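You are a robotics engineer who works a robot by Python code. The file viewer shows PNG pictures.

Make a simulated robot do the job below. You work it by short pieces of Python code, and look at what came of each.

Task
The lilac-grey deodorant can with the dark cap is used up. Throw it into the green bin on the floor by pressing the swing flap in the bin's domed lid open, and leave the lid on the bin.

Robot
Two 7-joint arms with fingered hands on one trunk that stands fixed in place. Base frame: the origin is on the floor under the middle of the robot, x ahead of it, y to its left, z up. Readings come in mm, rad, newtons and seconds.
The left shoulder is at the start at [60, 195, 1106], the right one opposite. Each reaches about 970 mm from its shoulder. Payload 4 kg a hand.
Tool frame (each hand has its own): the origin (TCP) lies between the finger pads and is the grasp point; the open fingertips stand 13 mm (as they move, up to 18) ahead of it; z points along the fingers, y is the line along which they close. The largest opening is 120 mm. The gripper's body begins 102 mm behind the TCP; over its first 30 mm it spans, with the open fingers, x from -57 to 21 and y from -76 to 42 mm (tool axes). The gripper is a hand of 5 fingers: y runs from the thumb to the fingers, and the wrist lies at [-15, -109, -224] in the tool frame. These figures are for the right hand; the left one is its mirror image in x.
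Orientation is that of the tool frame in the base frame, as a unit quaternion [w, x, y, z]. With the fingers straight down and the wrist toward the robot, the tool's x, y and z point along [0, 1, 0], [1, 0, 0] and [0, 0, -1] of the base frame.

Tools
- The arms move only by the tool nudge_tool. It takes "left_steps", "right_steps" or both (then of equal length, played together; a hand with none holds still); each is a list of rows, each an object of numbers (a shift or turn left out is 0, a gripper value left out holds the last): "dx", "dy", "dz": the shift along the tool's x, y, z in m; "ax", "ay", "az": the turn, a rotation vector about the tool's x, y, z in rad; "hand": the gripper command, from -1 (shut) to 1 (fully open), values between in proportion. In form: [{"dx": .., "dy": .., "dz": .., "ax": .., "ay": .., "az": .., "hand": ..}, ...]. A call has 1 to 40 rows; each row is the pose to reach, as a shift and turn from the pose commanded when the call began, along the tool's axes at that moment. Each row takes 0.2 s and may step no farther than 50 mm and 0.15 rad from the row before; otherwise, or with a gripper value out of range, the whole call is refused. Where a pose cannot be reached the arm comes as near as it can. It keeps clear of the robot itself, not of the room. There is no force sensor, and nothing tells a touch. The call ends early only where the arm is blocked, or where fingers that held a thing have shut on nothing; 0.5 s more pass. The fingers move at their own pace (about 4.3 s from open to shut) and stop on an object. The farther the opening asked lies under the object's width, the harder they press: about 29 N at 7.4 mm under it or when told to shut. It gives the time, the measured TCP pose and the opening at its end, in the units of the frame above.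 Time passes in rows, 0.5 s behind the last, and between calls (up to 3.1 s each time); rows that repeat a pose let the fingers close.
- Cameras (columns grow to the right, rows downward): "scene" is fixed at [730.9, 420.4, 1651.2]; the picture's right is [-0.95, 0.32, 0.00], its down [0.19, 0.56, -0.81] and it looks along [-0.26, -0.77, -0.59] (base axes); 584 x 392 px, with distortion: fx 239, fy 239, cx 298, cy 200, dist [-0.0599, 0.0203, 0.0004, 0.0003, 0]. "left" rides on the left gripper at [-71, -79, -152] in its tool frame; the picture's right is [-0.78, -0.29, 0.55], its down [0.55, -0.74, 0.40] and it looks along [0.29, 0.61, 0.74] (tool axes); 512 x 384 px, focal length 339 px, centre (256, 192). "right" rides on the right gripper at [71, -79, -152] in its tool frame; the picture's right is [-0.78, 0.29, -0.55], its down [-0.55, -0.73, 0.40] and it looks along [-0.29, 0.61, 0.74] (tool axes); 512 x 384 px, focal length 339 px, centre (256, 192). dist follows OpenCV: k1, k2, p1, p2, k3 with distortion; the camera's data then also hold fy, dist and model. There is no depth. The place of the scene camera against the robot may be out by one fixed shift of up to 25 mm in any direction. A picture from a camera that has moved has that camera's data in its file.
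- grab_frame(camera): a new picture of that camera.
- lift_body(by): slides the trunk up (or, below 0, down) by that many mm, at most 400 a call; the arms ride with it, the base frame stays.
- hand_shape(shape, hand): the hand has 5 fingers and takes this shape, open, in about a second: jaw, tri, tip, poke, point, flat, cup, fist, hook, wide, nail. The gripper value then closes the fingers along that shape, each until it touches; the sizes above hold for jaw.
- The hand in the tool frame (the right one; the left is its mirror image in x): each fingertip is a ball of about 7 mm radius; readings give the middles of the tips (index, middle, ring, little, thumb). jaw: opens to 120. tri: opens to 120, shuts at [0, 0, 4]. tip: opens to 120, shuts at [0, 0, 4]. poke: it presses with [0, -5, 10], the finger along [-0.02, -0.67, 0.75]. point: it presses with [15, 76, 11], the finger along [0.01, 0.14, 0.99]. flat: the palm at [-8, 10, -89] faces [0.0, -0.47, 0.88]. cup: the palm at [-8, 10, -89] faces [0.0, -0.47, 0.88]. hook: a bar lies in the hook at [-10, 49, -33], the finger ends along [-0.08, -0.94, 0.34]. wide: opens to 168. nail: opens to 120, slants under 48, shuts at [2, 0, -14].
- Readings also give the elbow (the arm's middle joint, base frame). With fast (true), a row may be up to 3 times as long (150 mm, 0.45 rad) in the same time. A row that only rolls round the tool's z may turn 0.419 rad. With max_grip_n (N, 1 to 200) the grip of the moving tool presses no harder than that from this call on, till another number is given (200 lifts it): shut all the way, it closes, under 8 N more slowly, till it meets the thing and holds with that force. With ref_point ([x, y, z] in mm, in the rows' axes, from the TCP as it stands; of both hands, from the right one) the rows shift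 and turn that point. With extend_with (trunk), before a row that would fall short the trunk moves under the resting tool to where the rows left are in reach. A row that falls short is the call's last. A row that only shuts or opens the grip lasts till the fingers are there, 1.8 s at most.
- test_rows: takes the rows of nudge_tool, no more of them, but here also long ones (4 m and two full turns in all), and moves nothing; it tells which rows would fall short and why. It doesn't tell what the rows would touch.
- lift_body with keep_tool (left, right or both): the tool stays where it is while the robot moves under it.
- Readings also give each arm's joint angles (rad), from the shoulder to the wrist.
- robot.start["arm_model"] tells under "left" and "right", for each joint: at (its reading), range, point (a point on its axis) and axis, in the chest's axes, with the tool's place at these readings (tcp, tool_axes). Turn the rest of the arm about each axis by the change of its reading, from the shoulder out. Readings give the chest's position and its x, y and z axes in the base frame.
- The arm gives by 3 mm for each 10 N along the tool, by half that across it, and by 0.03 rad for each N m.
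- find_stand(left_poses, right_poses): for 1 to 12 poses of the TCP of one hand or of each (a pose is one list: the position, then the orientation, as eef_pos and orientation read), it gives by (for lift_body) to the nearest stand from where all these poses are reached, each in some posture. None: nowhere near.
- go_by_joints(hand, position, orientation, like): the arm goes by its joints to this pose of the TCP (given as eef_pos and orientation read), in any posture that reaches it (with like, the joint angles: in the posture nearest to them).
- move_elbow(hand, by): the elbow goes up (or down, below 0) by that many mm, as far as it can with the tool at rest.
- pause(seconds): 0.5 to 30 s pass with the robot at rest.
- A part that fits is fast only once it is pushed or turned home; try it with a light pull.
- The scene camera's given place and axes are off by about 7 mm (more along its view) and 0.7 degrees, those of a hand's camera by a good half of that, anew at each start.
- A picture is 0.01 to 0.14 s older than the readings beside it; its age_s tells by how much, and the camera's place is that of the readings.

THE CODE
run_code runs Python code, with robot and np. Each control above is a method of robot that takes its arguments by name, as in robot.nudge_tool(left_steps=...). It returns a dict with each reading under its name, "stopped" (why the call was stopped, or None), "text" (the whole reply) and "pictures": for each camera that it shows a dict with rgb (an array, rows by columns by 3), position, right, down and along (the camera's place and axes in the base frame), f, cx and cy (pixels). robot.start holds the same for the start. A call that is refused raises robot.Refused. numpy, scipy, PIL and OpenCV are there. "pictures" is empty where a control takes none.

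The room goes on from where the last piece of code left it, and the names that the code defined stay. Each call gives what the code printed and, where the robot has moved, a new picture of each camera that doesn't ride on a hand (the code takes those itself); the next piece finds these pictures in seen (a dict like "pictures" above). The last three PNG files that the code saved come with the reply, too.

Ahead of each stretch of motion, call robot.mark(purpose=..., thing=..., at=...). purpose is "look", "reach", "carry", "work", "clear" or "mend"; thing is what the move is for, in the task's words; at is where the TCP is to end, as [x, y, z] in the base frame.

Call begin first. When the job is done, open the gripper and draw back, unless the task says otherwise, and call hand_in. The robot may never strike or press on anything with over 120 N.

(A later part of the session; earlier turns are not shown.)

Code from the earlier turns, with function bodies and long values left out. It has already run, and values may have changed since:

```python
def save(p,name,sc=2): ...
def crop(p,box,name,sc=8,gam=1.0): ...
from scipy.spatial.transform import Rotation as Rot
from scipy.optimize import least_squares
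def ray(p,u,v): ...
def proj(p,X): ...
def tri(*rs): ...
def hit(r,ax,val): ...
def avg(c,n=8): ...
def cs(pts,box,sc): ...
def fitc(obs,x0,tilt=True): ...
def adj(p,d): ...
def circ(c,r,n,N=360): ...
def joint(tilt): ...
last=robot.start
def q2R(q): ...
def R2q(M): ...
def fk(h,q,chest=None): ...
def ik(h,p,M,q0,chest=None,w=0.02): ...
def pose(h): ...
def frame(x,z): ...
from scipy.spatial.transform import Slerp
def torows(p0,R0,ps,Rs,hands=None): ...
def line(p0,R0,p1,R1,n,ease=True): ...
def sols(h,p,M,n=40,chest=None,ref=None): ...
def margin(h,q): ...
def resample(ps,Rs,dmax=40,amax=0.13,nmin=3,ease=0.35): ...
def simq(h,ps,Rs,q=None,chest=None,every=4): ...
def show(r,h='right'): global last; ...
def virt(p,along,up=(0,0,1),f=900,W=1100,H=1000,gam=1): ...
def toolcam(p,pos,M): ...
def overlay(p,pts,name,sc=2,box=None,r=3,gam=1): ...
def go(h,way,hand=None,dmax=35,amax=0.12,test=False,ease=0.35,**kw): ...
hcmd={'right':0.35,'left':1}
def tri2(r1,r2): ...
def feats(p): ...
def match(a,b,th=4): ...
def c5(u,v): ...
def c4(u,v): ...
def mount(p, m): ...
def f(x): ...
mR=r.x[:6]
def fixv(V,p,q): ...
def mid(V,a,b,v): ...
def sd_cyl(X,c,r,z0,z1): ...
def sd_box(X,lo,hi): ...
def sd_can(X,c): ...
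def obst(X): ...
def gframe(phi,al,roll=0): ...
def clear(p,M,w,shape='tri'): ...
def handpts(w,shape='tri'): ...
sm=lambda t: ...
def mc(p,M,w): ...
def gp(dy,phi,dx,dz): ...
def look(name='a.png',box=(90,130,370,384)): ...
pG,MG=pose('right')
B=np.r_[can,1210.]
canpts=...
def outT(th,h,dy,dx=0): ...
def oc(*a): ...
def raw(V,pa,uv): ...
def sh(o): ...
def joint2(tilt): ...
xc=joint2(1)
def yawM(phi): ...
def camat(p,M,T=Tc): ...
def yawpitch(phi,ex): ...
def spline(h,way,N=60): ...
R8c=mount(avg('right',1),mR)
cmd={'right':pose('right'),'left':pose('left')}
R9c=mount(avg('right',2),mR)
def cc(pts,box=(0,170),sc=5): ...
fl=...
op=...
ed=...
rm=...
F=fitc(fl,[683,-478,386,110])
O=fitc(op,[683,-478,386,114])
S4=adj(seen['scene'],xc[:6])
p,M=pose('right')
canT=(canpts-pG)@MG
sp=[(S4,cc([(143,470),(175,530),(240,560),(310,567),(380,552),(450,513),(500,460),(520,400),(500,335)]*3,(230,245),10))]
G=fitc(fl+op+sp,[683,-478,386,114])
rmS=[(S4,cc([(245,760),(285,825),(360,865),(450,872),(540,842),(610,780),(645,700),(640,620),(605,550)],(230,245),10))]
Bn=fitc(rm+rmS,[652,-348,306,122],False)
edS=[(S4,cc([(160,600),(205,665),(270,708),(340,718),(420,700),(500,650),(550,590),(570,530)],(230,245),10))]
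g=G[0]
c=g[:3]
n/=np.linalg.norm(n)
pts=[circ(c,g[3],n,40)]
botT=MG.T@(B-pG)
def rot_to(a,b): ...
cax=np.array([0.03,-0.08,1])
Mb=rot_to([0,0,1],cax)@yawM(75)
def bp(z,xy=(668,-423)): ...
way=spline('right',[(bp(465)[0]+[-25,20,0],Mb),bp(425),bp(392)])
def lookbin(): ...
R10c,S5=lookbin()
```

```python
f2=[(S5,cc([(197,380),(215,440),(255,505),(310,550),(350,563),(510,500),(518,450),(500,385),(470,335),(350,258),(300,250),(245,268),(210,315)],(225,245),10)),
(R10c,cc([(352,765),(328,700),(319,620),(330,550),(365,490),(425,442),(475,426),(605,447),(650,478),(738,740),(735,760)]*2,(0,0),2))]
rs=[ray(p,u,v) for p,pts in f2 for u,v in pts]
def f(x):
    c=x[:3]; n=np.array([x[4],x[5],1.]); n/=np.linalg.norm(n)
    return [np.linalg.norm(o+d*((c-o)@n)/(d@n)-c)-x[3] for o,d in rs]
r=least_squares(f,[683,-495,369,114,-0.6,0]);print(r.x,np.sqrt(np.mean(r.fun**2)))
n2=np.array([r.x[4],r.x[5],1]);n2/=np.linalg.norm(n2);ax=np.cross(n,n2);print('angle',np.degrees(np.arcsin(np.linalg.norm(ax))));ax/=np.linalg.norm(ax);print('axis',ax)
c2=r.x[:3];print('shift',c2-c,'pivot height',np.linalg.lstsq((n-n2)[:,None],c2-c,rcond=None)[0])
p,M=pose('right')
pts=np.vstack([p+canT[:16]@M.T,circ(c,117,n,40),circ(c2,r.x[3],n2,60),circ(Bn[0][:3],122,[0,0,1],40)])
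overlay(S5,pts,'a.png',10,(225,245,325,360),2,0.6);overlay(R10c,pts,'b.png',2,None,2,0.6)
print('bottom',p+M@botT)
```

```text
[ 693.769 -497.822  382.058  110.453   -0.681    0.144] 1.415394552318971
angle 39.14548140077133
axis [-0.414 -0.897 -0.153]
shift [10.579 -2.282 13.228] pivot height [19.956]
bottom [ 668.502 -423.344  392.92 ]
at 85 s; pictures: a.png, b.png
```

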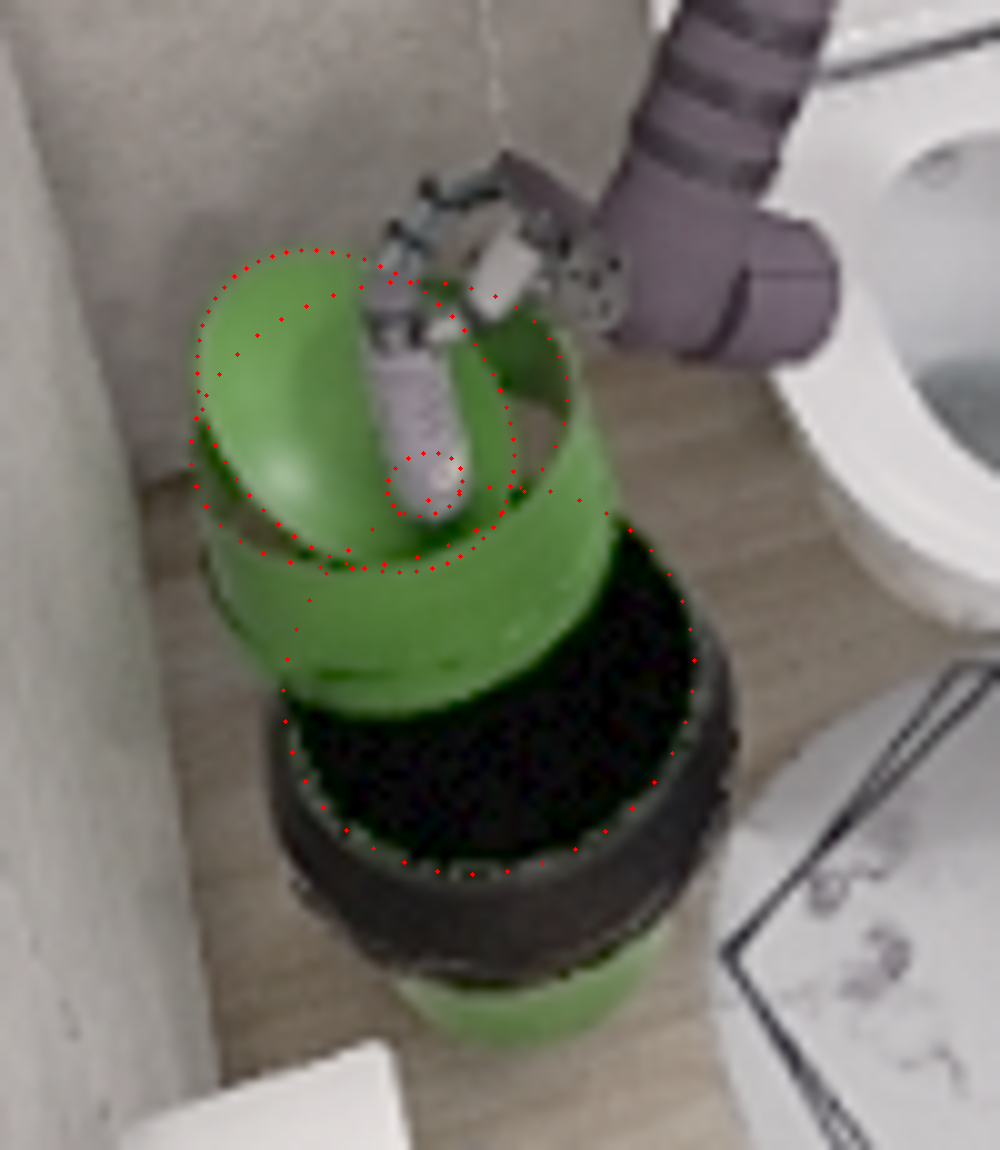

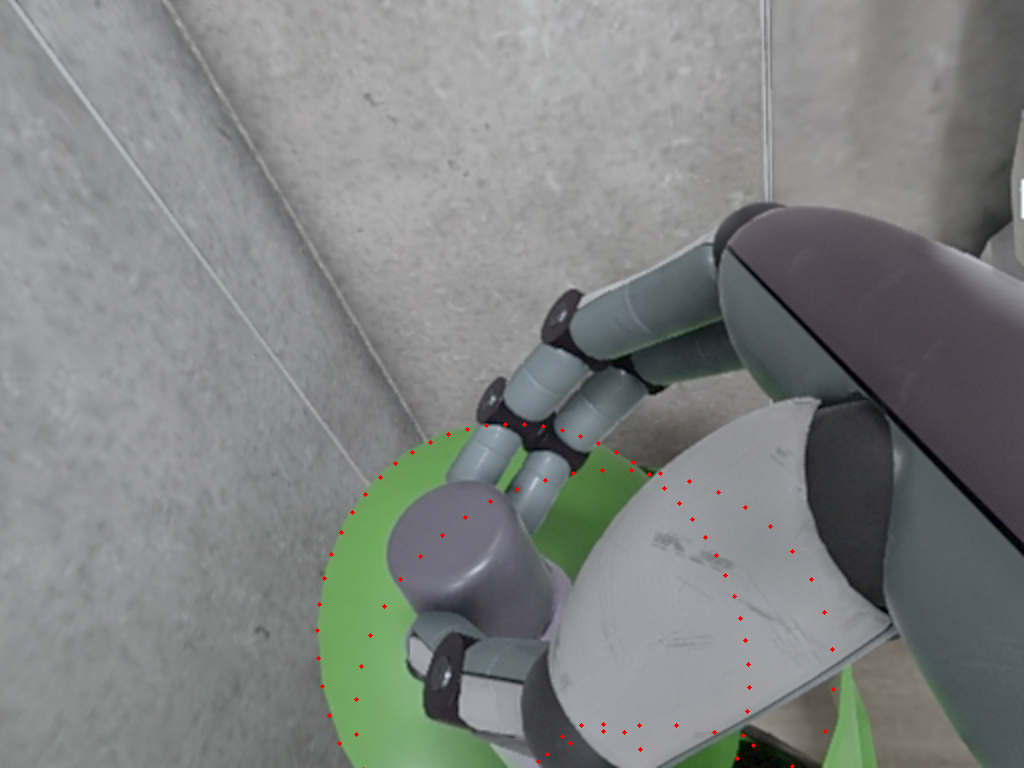

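```python
aa=-ax;dd=np.cross(n,aa);dd*=np.sign(dd@[-1,0,0]);c0=c+np.array([0,-2,0]);piv=c0+20*n;binc=np.array([654,-356,300.])
def flapP(th,H=40):
    Rs_=(112**2+H**2)/(2*H);X=np.vstack([circ(c0+n*(H-Rs_+np.sqrt(Rs_**2-r_**2)),r_,n,120) for r_ in np.linspace(5,112,24)])
    return (X-piv)@Rot.from_rotvec(ax*np.radians(th)).as_matrix().T+piv
def sd_seg(X,b,u,L=167,r=22.5):
    u=u/np.linalg.norm(u);t=(X-b)@u;a=np.linalg.norm(X-b-t[:,None]*u,axis=1)-r;e=np.maximum(-t,t-L);return np.minimum(np.maximum(a,e),0)+np.hypot(np.maximum(a,0),np.maximum(e,0))
b0=p+M@botT
print([(H,round(sd_seg(flapP(39,H),b0,cax).min(),1)) for H in(25,30,35,40,45,50)])
rimP=circ(binc,123,[0,0,1],200)
print([(th,round(np.linalg.norm(flapP(th)[-120:,None]-rimP,axis=2).min(),1)) for th in range(39,70,3)])
lidP=np.vstack([circ(c0-n*h_,r_,n,120) for h_,r_ in[(0,116),(25,120),(50,123),(75,125),(100,126)]])
binP=np.vstack([circ(binc-[0,0,h_],120-h_*0.08,[0,0,1],120) for h_ in range(0,60,15)])
FP=flapP(47,42);out=[]
for a_ in(20,30,40,50):
  for d_ in(60,65,70,75,80):
    for td in(0,0.1,0.2,0.3):
      for ta in(0,0.1):
        u=n-td*dd-ta*aa;u/=np.linalg.norm(u);e=c0+a_*aa+d_*dd;b=e-u*125
        cl=[sd_seg(X,b,u).min() for X in(FP,lidP,binP)];out.append((round(min(cl),1),a_,d_,td,ta,np.round(cl,1),e.round(),b.round(),u))
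out.sort(key=lambda t:-t[0])
for o in out[:8]:print(o)
```

```text
[(25, np.float64(10.8)), (30, np.float64(7.3)), (35, np.float64(3.8)), (40, np.float64(0.4)), (45, np.float64(-2.5)), (50, np.float64(-4.4))]
[(39, np.float64(9.3)), (42, np.float64(5.6)), (45, np.float64(2.7)), (48, np.float64(3.5)), (51, np.float64(6.4)), (54, np.float64(9.4)), (57, np.float64(12.1)), (60, np.float64(14.7)), (63, np.float64(16.9)), (66, np.float64(18.8)), (69, np.float64(20.3))]
(np.float64(5.1), 30, 80, 0.1, 0, array([ 5.1,  7.9, 21.3]), array([ 623., -438.,  381.]), array([ 609., -411.,  259.]), array([ 0.11 , -0.217,  0.97 ]))
(np.float64(4.8), 30, 80, 0.1, 0.1, array([ 6.1,  4.8, 28.7]), array([ 623., -438.,  381.]), array([ 614., -400.,  262.]), array([ 0.069, -0.304,  0.95 ]))
(np.float64(4.7), 20, 80, 0.1, 0.1, array([ 4.7,  8.5, 18.8]), array([ 619., -447.,  379.]), array([ 610., -409.,  260.]), array([ 0.069, -0.304,  0.95 ]))
(np.float64(4.0), 20, 75, 0.2, 0, array([ 4. ,  5.9, 11. ]), array([ 623., -449.,  379.]), array([ 599., -418.,  260.]), array([ 0.198, -0.253,  0.947]))
(np.float64(4.0), 20, 80, 0.1, 0, array([ 4. , 10.9, 11.4]), array([ 619., -447.,  379.]), array([ 605., -420.,  258.]), array([ 0.11 , -0.217,  0.97 ]))
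(np.float64(4.0), 40, 80, 0.1, 0, array([ 7. ,  4. , 31.2]), array([ 627., -429.,  382.]), array([ 613., -402.,  261.]), array([ 0.11 , -0.217,  0.97 ]))
(np.float64(3.4), 30, 75, 0.2, 0, array([ 5.3,  3.4, 21. ]), array([ 627., -440.,  380.]), array([ 603., -409.,  262.]), array([ 0.198, -0.253,  0.947]))
(np.float64(3.4), 50, 75, 0.1, 0, array([ 4.3,  3.4, 41.7]), array([ 636., -422.,  383.]), array([ 622., -395.,  262.]), array([ 0.11 , -0.217,  0.97 ]))
at 85 s; pictures: none, as the robot has not moved
```

```python
u=np.array([0.09,-0.25,0.96]);u/=np.linalg.norm(u);ent=np.array([623,-438,381.]);Mi=rot_to([0,0,1],u)@yawM(80)
def ip(dep): return ent-u*dep-Mi@botT,Mi
Mh=Slerp([0,1],Rot.from_matrix([Mb,Mi]))(0.65).as_matrix()
robot.mark(purpose='work',thing='swing flap of the green bin',at=[float(v) for v in ip(65)[0]])
go('right',[(np.array([640,-433,393])-Mh@botT,Mh),ip(0),ip(65)],dmax=14,amax=0.08);print(last['right_fingertips'])
R11c,S6=lookbin()
p,M=pose('right')
overlay(R11c,np.vstack([p+canT[:16]@M.T,circ(c0,117,n,60),flapP(45)[-120::2],rimP[::3]]),'b.png',2,None,2,0.6)
```

```text
stopped None t 87.5
right [627.7, -462.1, 468.0] [-0.048, 0.906, -0.093, 0.41] open 25.7 q [0.733, 1.339, 0.325, 1.436, 0.501, -0.951, 0.468] elb [328.4, -425.4, 944.8]
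chest [-2.9, -3.7, 981.1]
[[7.9, 19.8, 4.0], [-8.6, 18.7, 5.0], [-24.2, -5.5, -77.9], [-38.4, -5.8, -84.0], [0.2, -21.9, 4.0]]
at 88 s; pictures: scene, right.png, a.png, b.png
```

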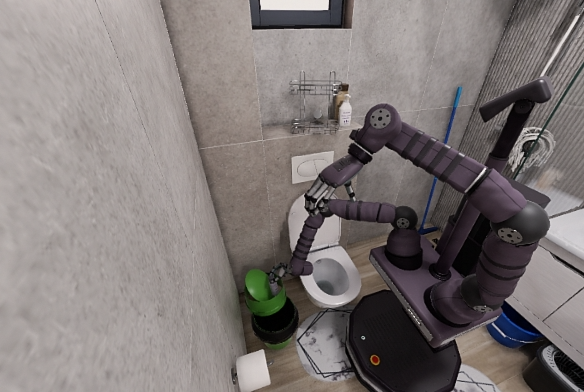

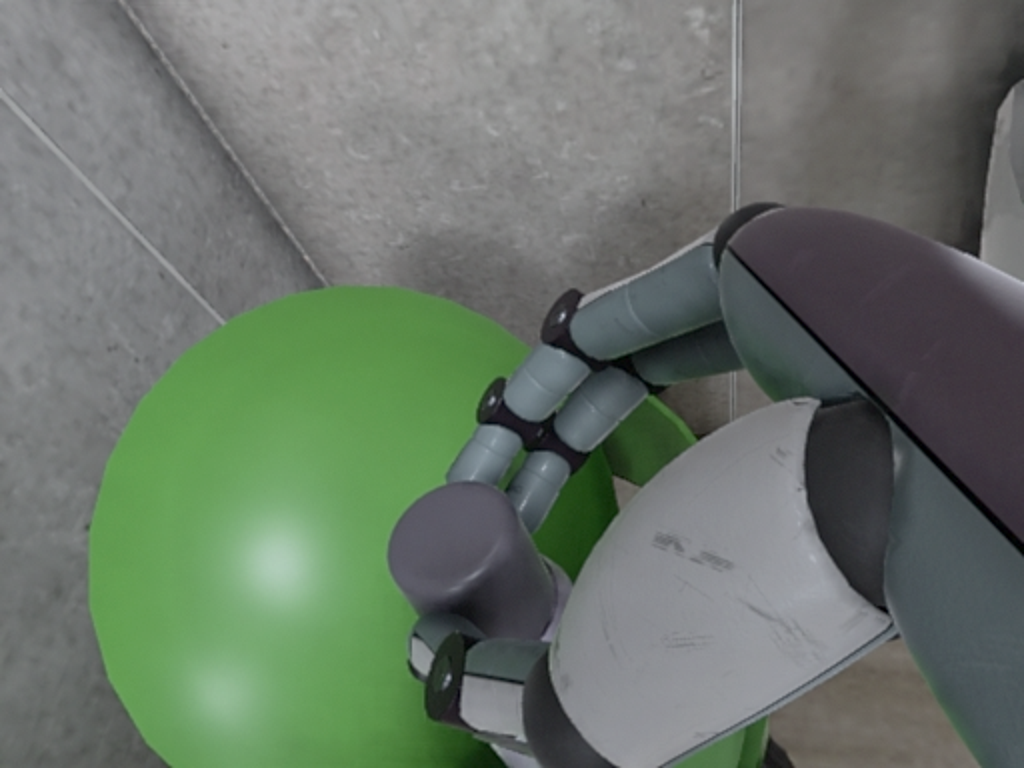

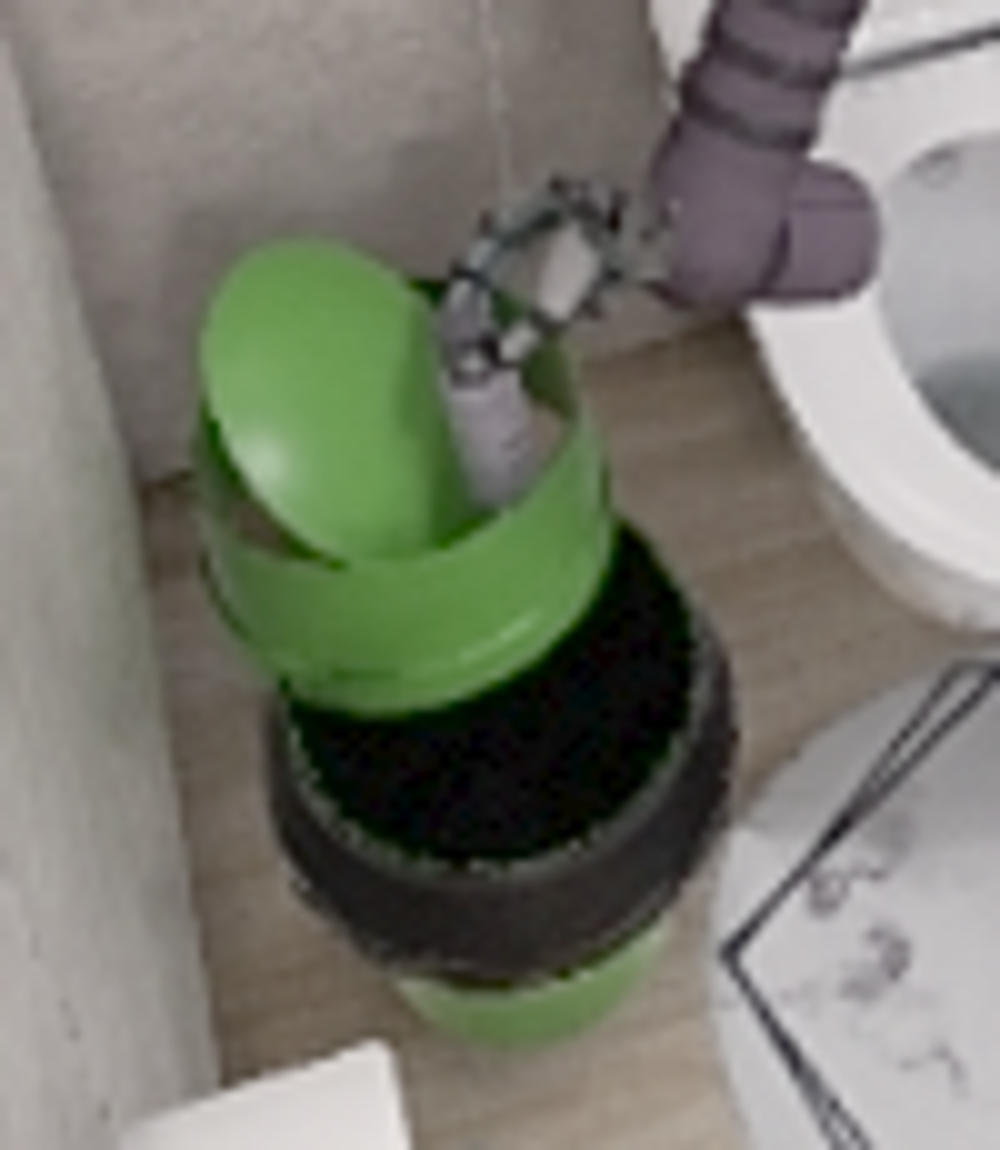

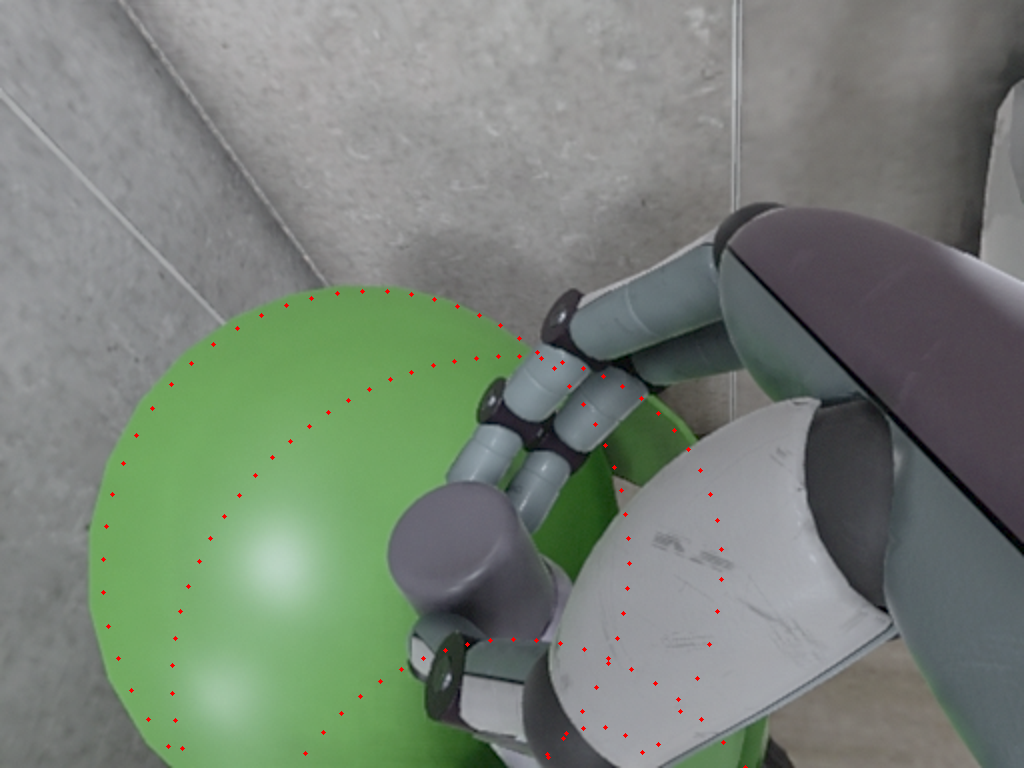

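```python
robot.mark(purpose='carry',thing='lilac-grey deodorant can',at=[float(v) for v in ip(125)[0]])
go('right',[(ip(125)[0]+[0,2,0],Mi)],dmax=16);print(last['right_fingertips'])
R12c,S7=lookbin();p,M=pose('right');print(p+M@botT)
```

```text
stopped None t 89.4
right [622.3, -446.5, 410.2] [-0.048, 0.906, -0.093, 0.41] open 25.7 q [0.726, 1.496, 0.309, 1.302, 0.443, -0.955, 0.503] elb [331.6, -404.6, 891.0]
chest [-2.8, -3.6, 981.2]
[[7.9, 19.8, 4.0], [-8.6, 18.7, 5.0], [-24.2, -5.5, -77.9], [-38.4, -5.8, -84.0], [0.2, -21.9, 4.0]]
[ 611.971 -406.035  260.378]
at 90 s; pictures: scene, right.png, a.png
```

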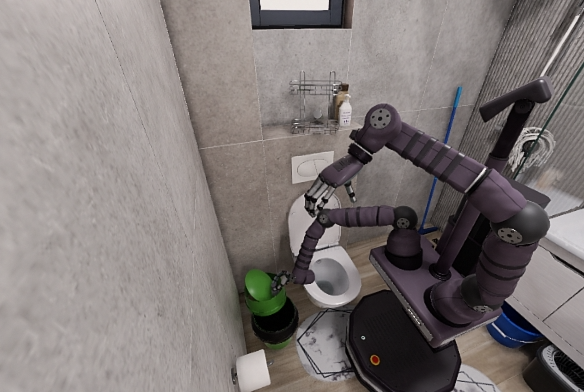

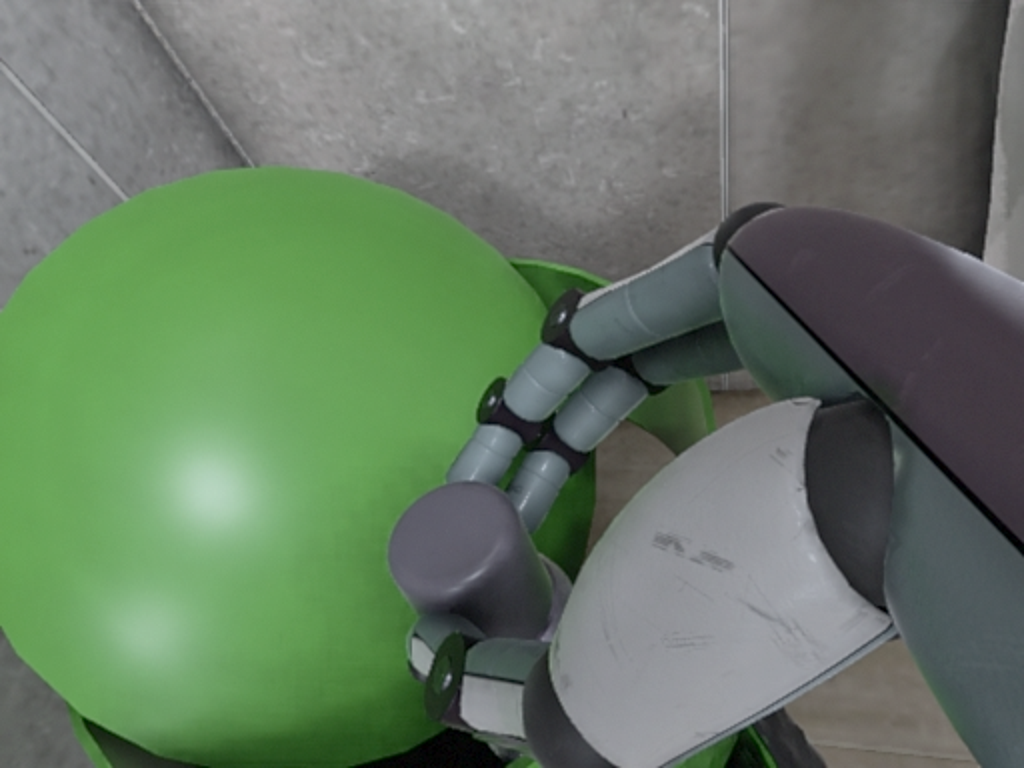

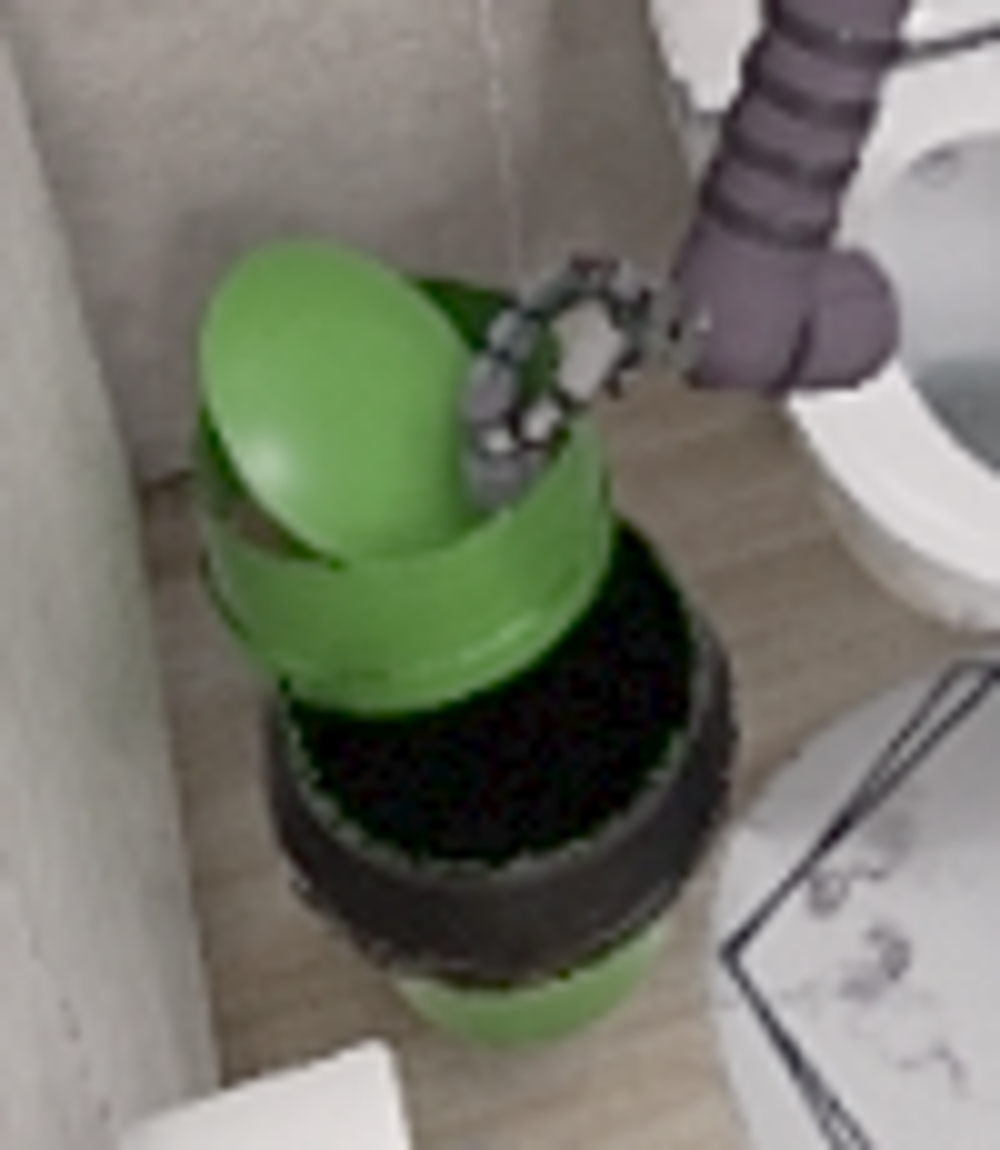

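```python
robot.mark(purpose='clear',thing='lilac-grey deodorant can',at=[float(v) for v in cmd['right'][0]])
show(robot.nudge_tool(right_steps=[{'hand':-0.05}]));hcmd['right']=-0.05
R13c,S8=lookbin()
```

```text
stopped None t 91.4
right [621.9, -446.6, 409.7] [-0.048, 0.906, -0.093, 0.41] open 56.0 q [0.726, 1.497, 0.309, 1.302, 0.442, -0.955, 0.503] elb [331.4, -403.6, 886.9]
chest [-2.9, -3.6, 981.2]
at 92 s; pictures: scene, right.png, a.png
```

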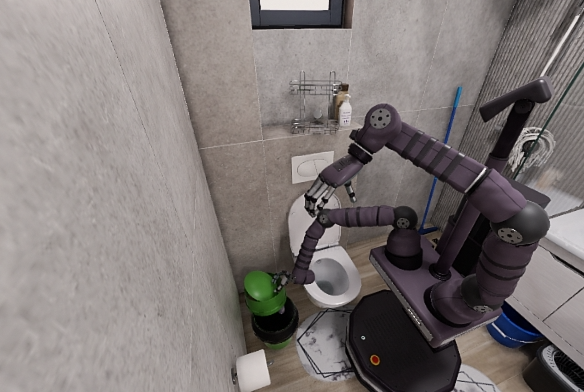

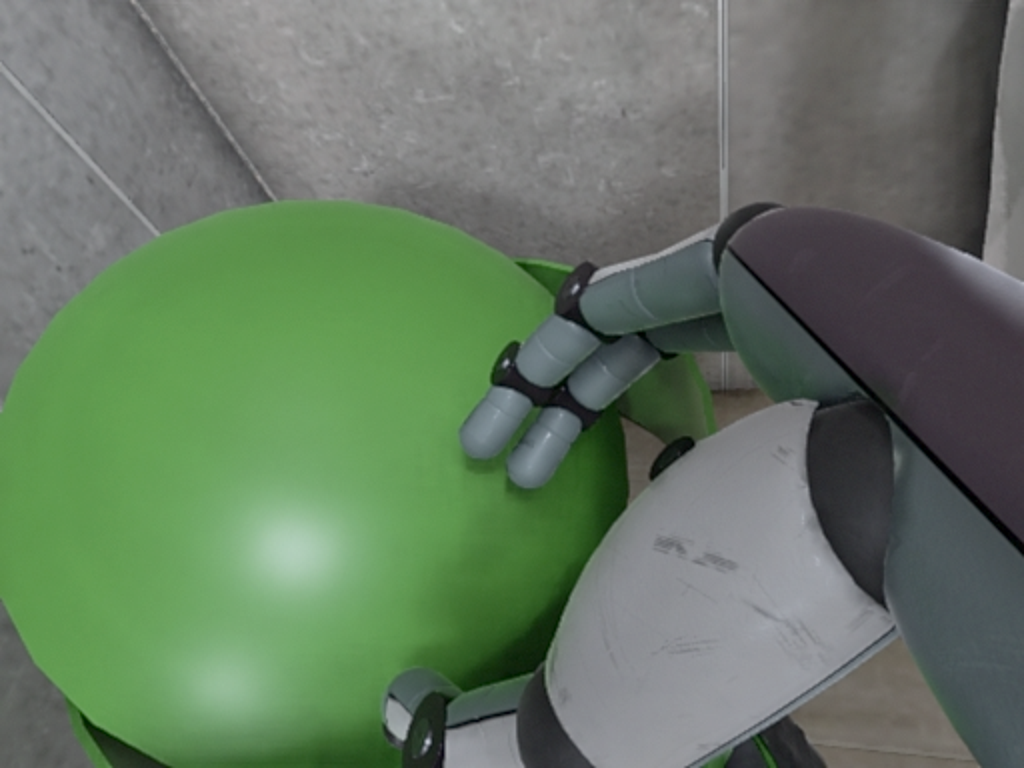

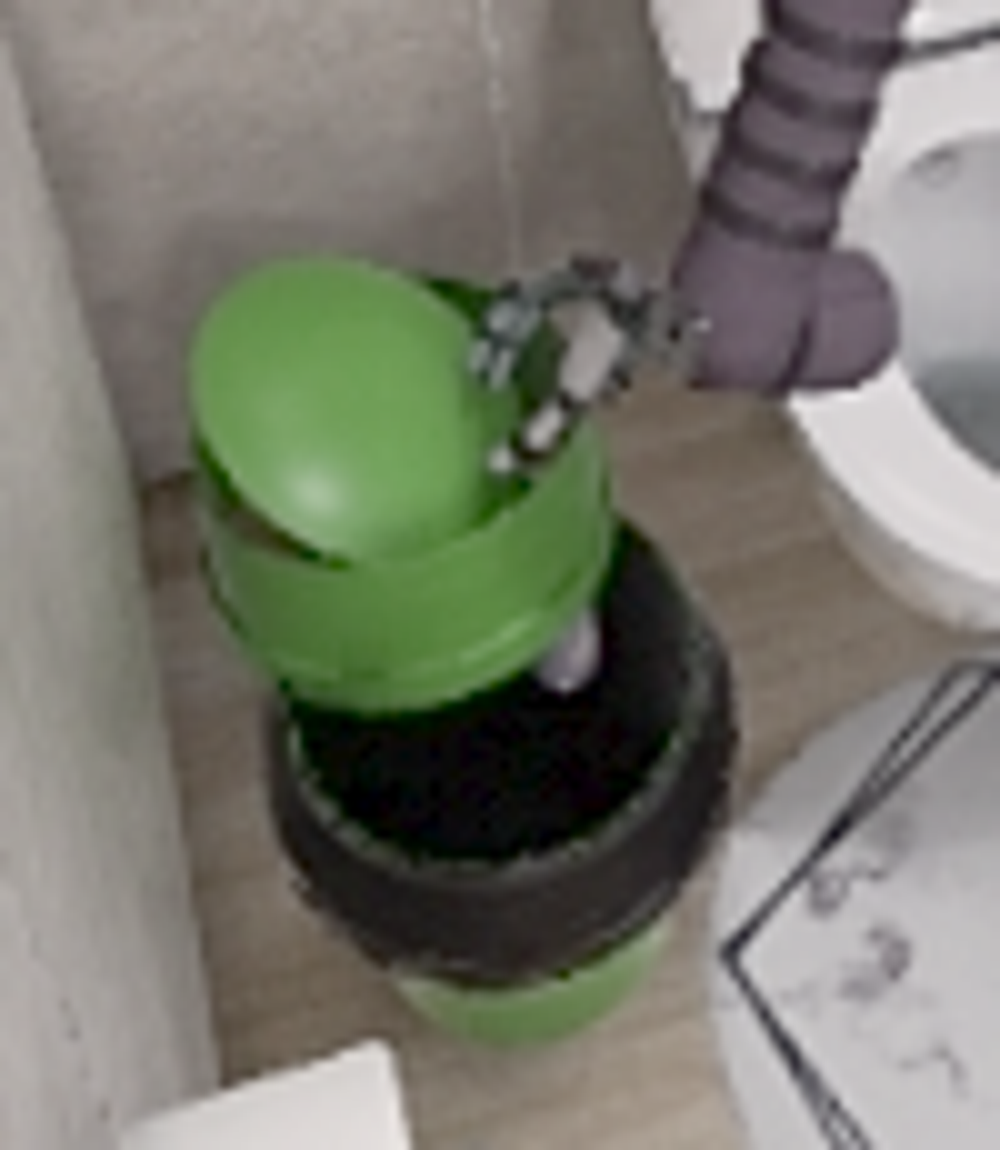

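```python
S9=adj(seen['scene'],xc[:6]);crop(S9,(225,245,325,360),'a.png',8,0.6)
print('can bottom',[hit(ray(S8,281.5,312),2,z) for z in(10,80,150)])
c0=c+np.array([0.5,-3.5,0]);piv=c0+20*n
rr=np.array([-0.36,0.93,0]);rr-=n*(rr@n);rr/=np.linalg.norm(rr);edgeP=c0+118*rr;print('edge',edgeP)
nw=rr*np.cos(0.08)+n*np.sin(0.08);tg=np.cross(nw,[0,0,1]);tg/=np.linalg.norm(tg);dn=np.cross(nw,tg);al=np.radians(68)
zt=tg*np.cos(al)+dn*np.sin(al);Ml=np.stack([np.cross(-nw,zt),-nw,zt],1);print(Ml,np.linalg.det(Ml))
pl_=edgeP+dn*19+nw*2-4*zt;print(pl_)
from scipy.spatial import cKDTree
def hd(p,M,w,X): H=handpts(w);return round(float((cKDTree(X).query(p+H[:,:3]@M.T)[0]-H[:,3]).min()),1)
for w in(34,10): print(w,[(th,hd(pl_,Ml,w,flapP(th))) for th in(30,35,40,45,50)],'lid',hd(pl_,Ml,w,lidP))
wayl=spline('right',[(cmd['right'][0]*0.6+0.4*pl_+[0,0,38],Slerp([0,1],Rot.from_matrix([Mi,Ml]))(0.5).as_matrix()),(pl_-dn*42,Ml),(pl_-dn*20,Ml),(pl_,Ml)])
ps,Rs=resample([cmd['right'][0]]+[w[0] for w in wayl],[Mi]+[w[1] for w in wayl],18,0.11);simq('right',ps,Rs,every=3)
print([hd(p,M,40,lidP) for p,M in zip(ps,Rs)])
```

```text
can bottom [array([ 582.8, -497.7,   10. ]), array([ 589.6, -458.7,   80. ]), array([ 596.4, -419.7,  150. ])]
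edge [ 640.852 -390.982  389.137]
[[ 0.895  0.36   0.261]
 [ 0.258 -0.899  0.355]
 [ 0.363 -0.25  -0.898]] 1.0000000000000002
[ 637.317 -386.191  374.833]
34 [(30, -4.8), (35, 0.4), (40, 5.5), (45, 9.9), (50, 13.7)] lid 0.3
10 [(30, 3.1), (35, 8.2), (40, 12.5), (45, 16.3), (50, 19.7)] lid 0.3
0 [ 623. -442.  416.] [ 0.72  1.45  0.3   1.34  0.46 -0.9   0.46] 0.0 elb [ 334. -409.  907.] wr [ 461. -345.  578.]
3 [ 627. -425.  433.] [ 0.66  1.34  0.22  1.37  0.6  -0.68  0.2 ] 0.0 elb [ 344. -406.  952.] wr [ 477. -364.  622.]
6 [ 639. -400.  422.] [ 0.49  1.34 -0.02  1.18  1.08 -0.3  -0.3 ] 0.0 elb [ 371. -365.  962.] wr [ 518. -377.  639.]
9 [ 638. -389.  385.] [ 0.53  1.45 -0.02  1.03  1.35 -0.25 -0.68] 0.0 elb [ 366. -365.  924.] wr [ 527. -375.  608.]
10 [ 637. -386.  375.] [ 0.53  1.48 -0.02  1.    1.34 -0.25 -0.67] 0.0 elb [ 366. -362.  914.] wr [ 526. -372.  597.]
[26.6, 30.8, 35.7, 39.3, 39.9, 37.4, 30.2, 21.9, 16.7, 10.8, 0.3]
at 92 s; pictures: a.png
```

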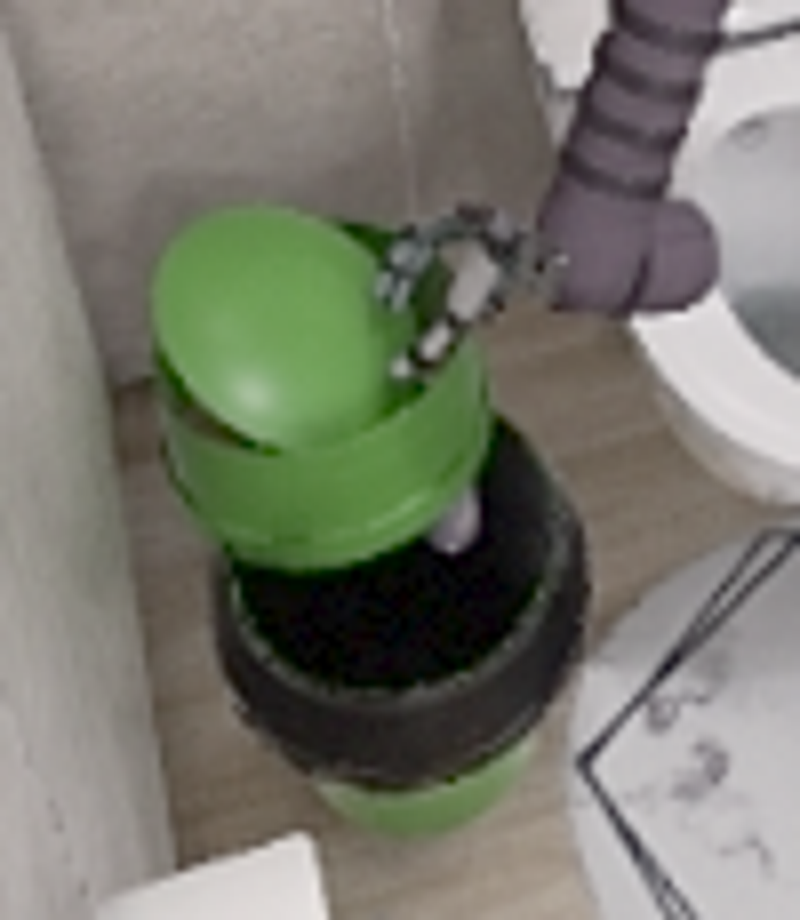

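```python
R14c,S10=lookbin();p,M=pose('right')
print([(th,hd(p,M,56,flapP(th))) for th in(15,20,25,30,35)])
overlay(R14c,np.vstack([flapP(33)[-120::2],circ(c0,117,n,60)]),'right.png',2,None,2,0.6)
Mp=rot_to([0,0,1],[0.03,-0.12,1])@yawpitch(88,30)
for z in(400,385,375,365,355):
    pp_=np.array([626,-452,z]);print(z,[(th,hd(pp_,Mp,40,flapP(th))) for th in(35,40,45,50,55)],'lid',hd(pp_,Mp,40,lidP))
```

```text
[(15, 6.0), (20, 11.0), (25, 15.7), (30, 20.0), (35, 24.1)]
400 [(35, 11.0), (40, 13.9), (45, 16.4), (50, 18.6), (55, 20.7)] lid 17.4
385 [(35, 0.2), (40, 4.0), (45, 7.1), (50, 10.2), (55, 13.2)] lid 7.7
375 [(35, -5.1), (40, -2.4), (45, 1.7), (50, 5.1), (55, 8.5)] lid 1.4
365 [(35, -6.4), (40, -6.7), (45, -4.0), (50, 0.6), (55, 4.4)] lid -3.1
355 [(35, -6.9), (40, -6.8), (45, -6.4), (50, -3.7), (55, 0.8)] lid -6.9
at 96 s; pictures: a.png, right.png
```

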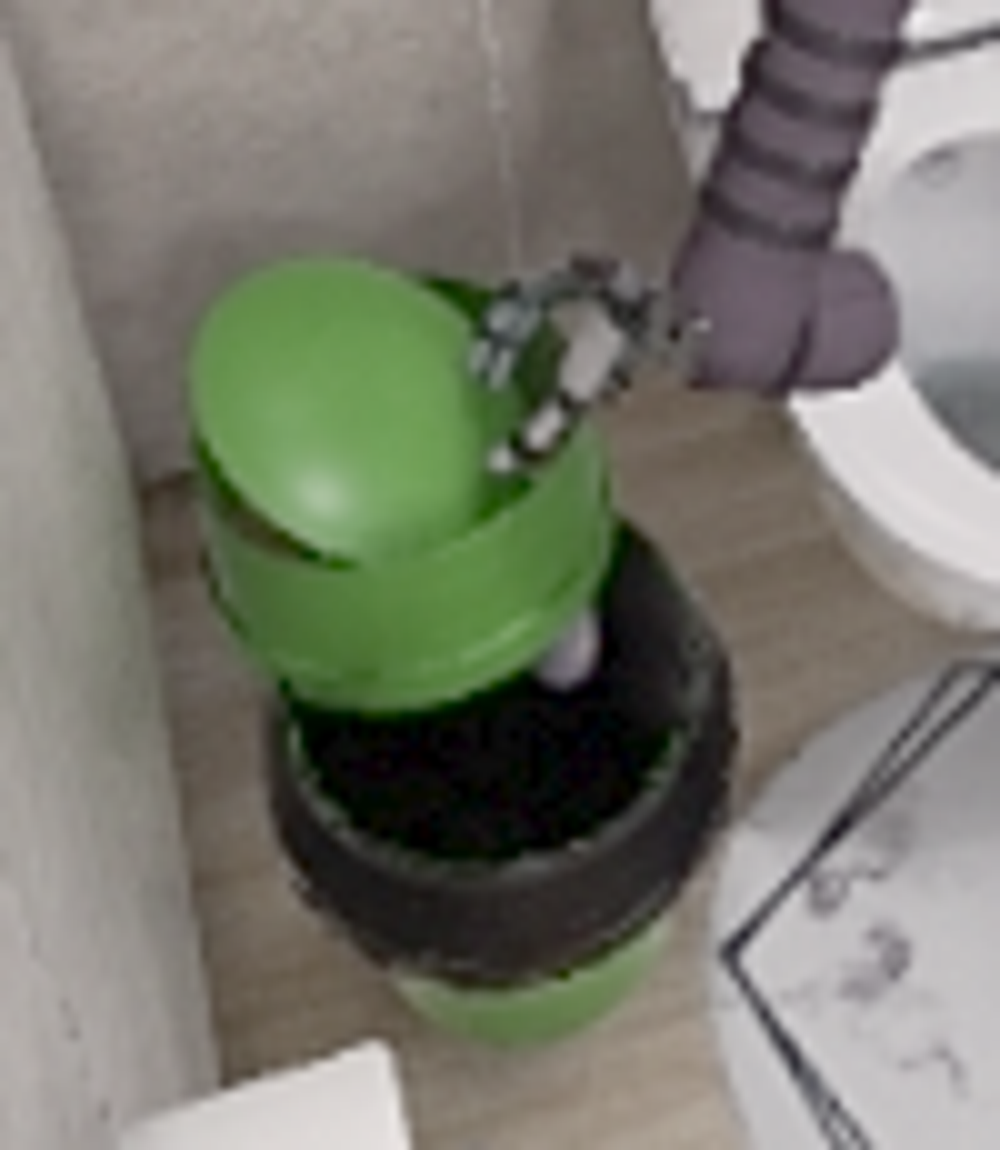

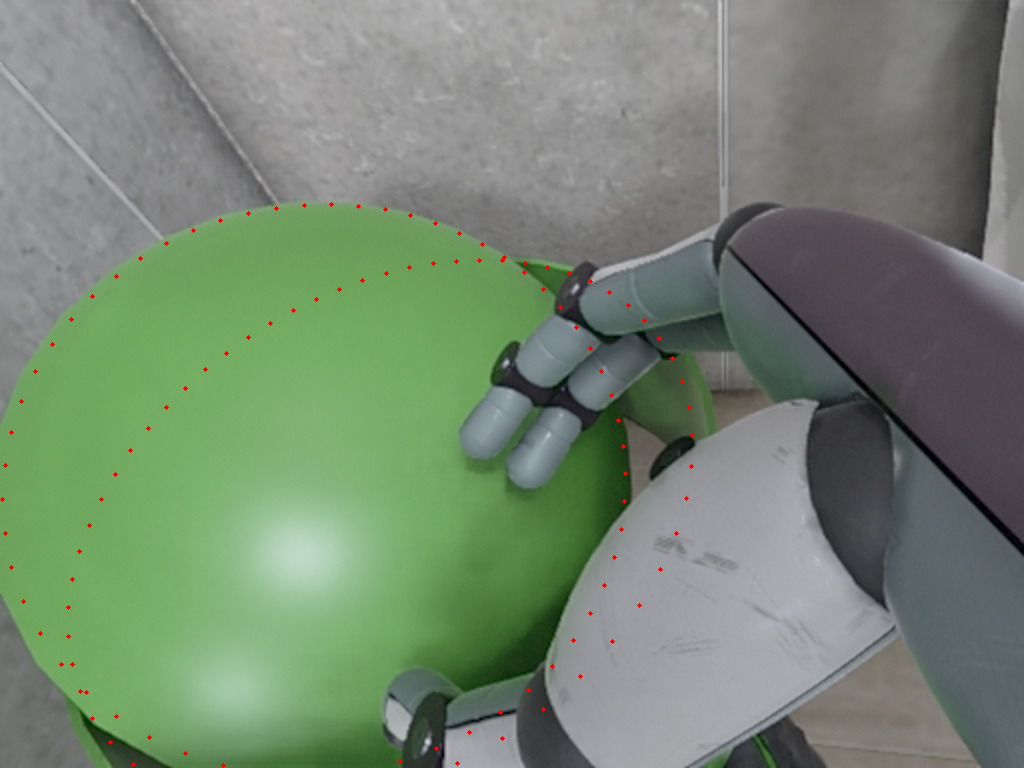

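```python
Mp=Slerp([0,1],Rot.from_matrix([Mi,Ml]))(0.7).as_matrix()
F50=flapP(50);z=410
while hd(np.array([636,-452,z]),Mp,38,F50)>0: z-=1
pp_=np.array([636,-452,z]);cl=hd(pp_,Mp,38,lidP);print(pp_,cl)
if cl>3:
    robot.mark(purpose='work',thing='swing flap of the green bin',at=[float(v) for v in pp_])
    go('right',[([630,-450,405],Slerp([0,1],Rot.from_matrix([Mi,Mp]))(0.8).as_matrix()),(pp_,Mp)],hand=-0.37,dmax=12,amax=0.12)
    R15c,S11=lookbin()
```

```text
[ 636 -452  388] 15.9
stopped None t 98.1
right [635.6, -451.4, 388.2] [-0.128, 0.959, 0.084, 0.24] open 38.3 q [0.606, 1.447, 0.049, 1.065, 0.838, -0.351, -0.086] elb [352.4, -381.5, 914.9]
chest [-2.9, -3.6, 981.2]
at 99 s; pictures: scene, right.png, a.png
```

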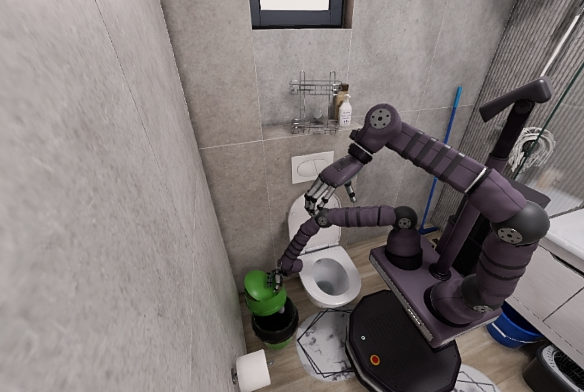

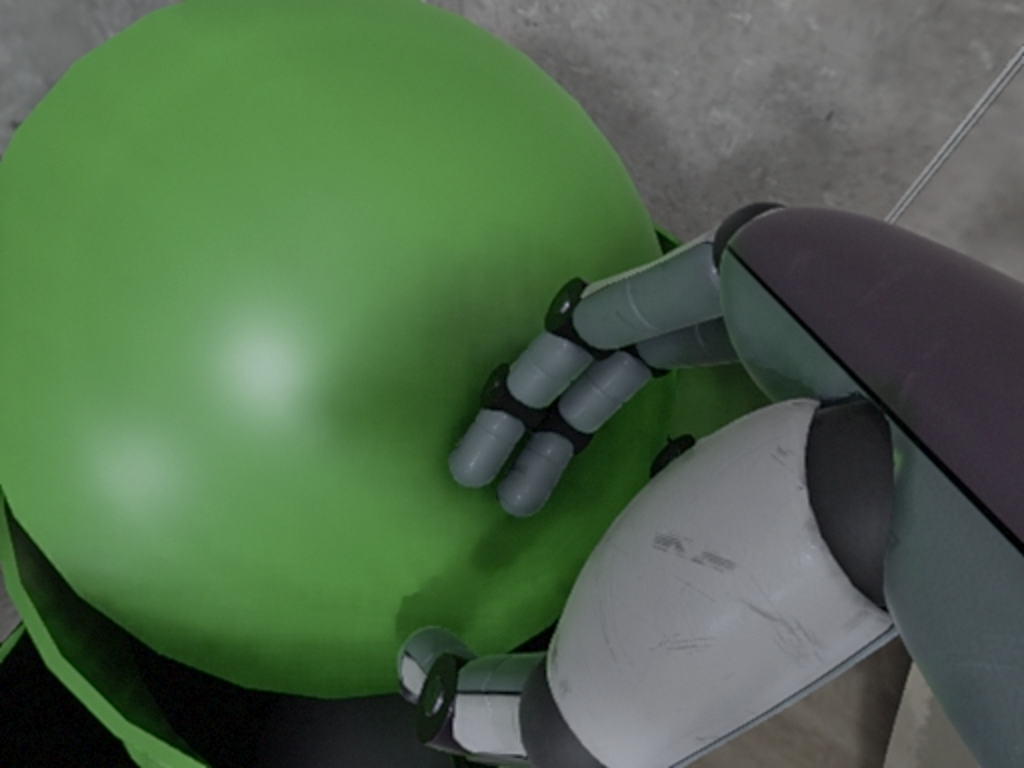

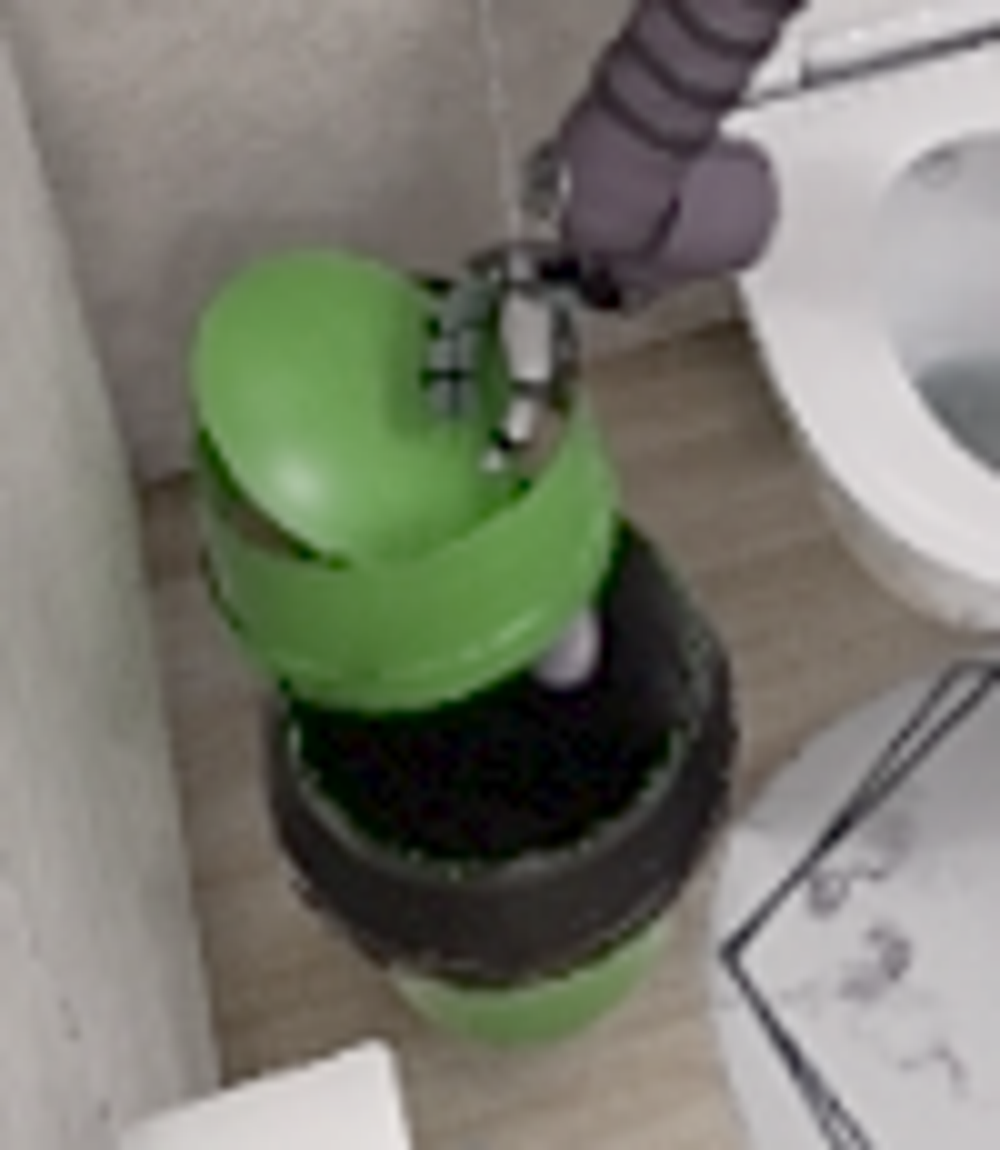

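```python
Sm=dict(S11);Sm['rgb']=np.mean([S8['rgb'],S9['rgb'],S10['rgb'],S11['rgb']],0).astype(np.uint8)
hyp=np.vstack([circ(ent-u*(185-t),r_,u,14) for t,r_ in[(0,22.5),(124,22.5),(167,17)]])
overlay(Sm,np.vstack([hyp,rimP[::4]+[0,-3,0]]),'a.png',20,(258,280,305,330),2,0.5)
crop(S11,(258,280,305,330),'b.png',20,0.5)
overlay(R15c,np.vstack([hyp,flapP(39)[-120::2],circ(c0,117,n,60),rimP[::2]]),'c.png',2,None,2,0.4)
```

```text
at 99 s; pictures: a.png, b.png, c.png
```

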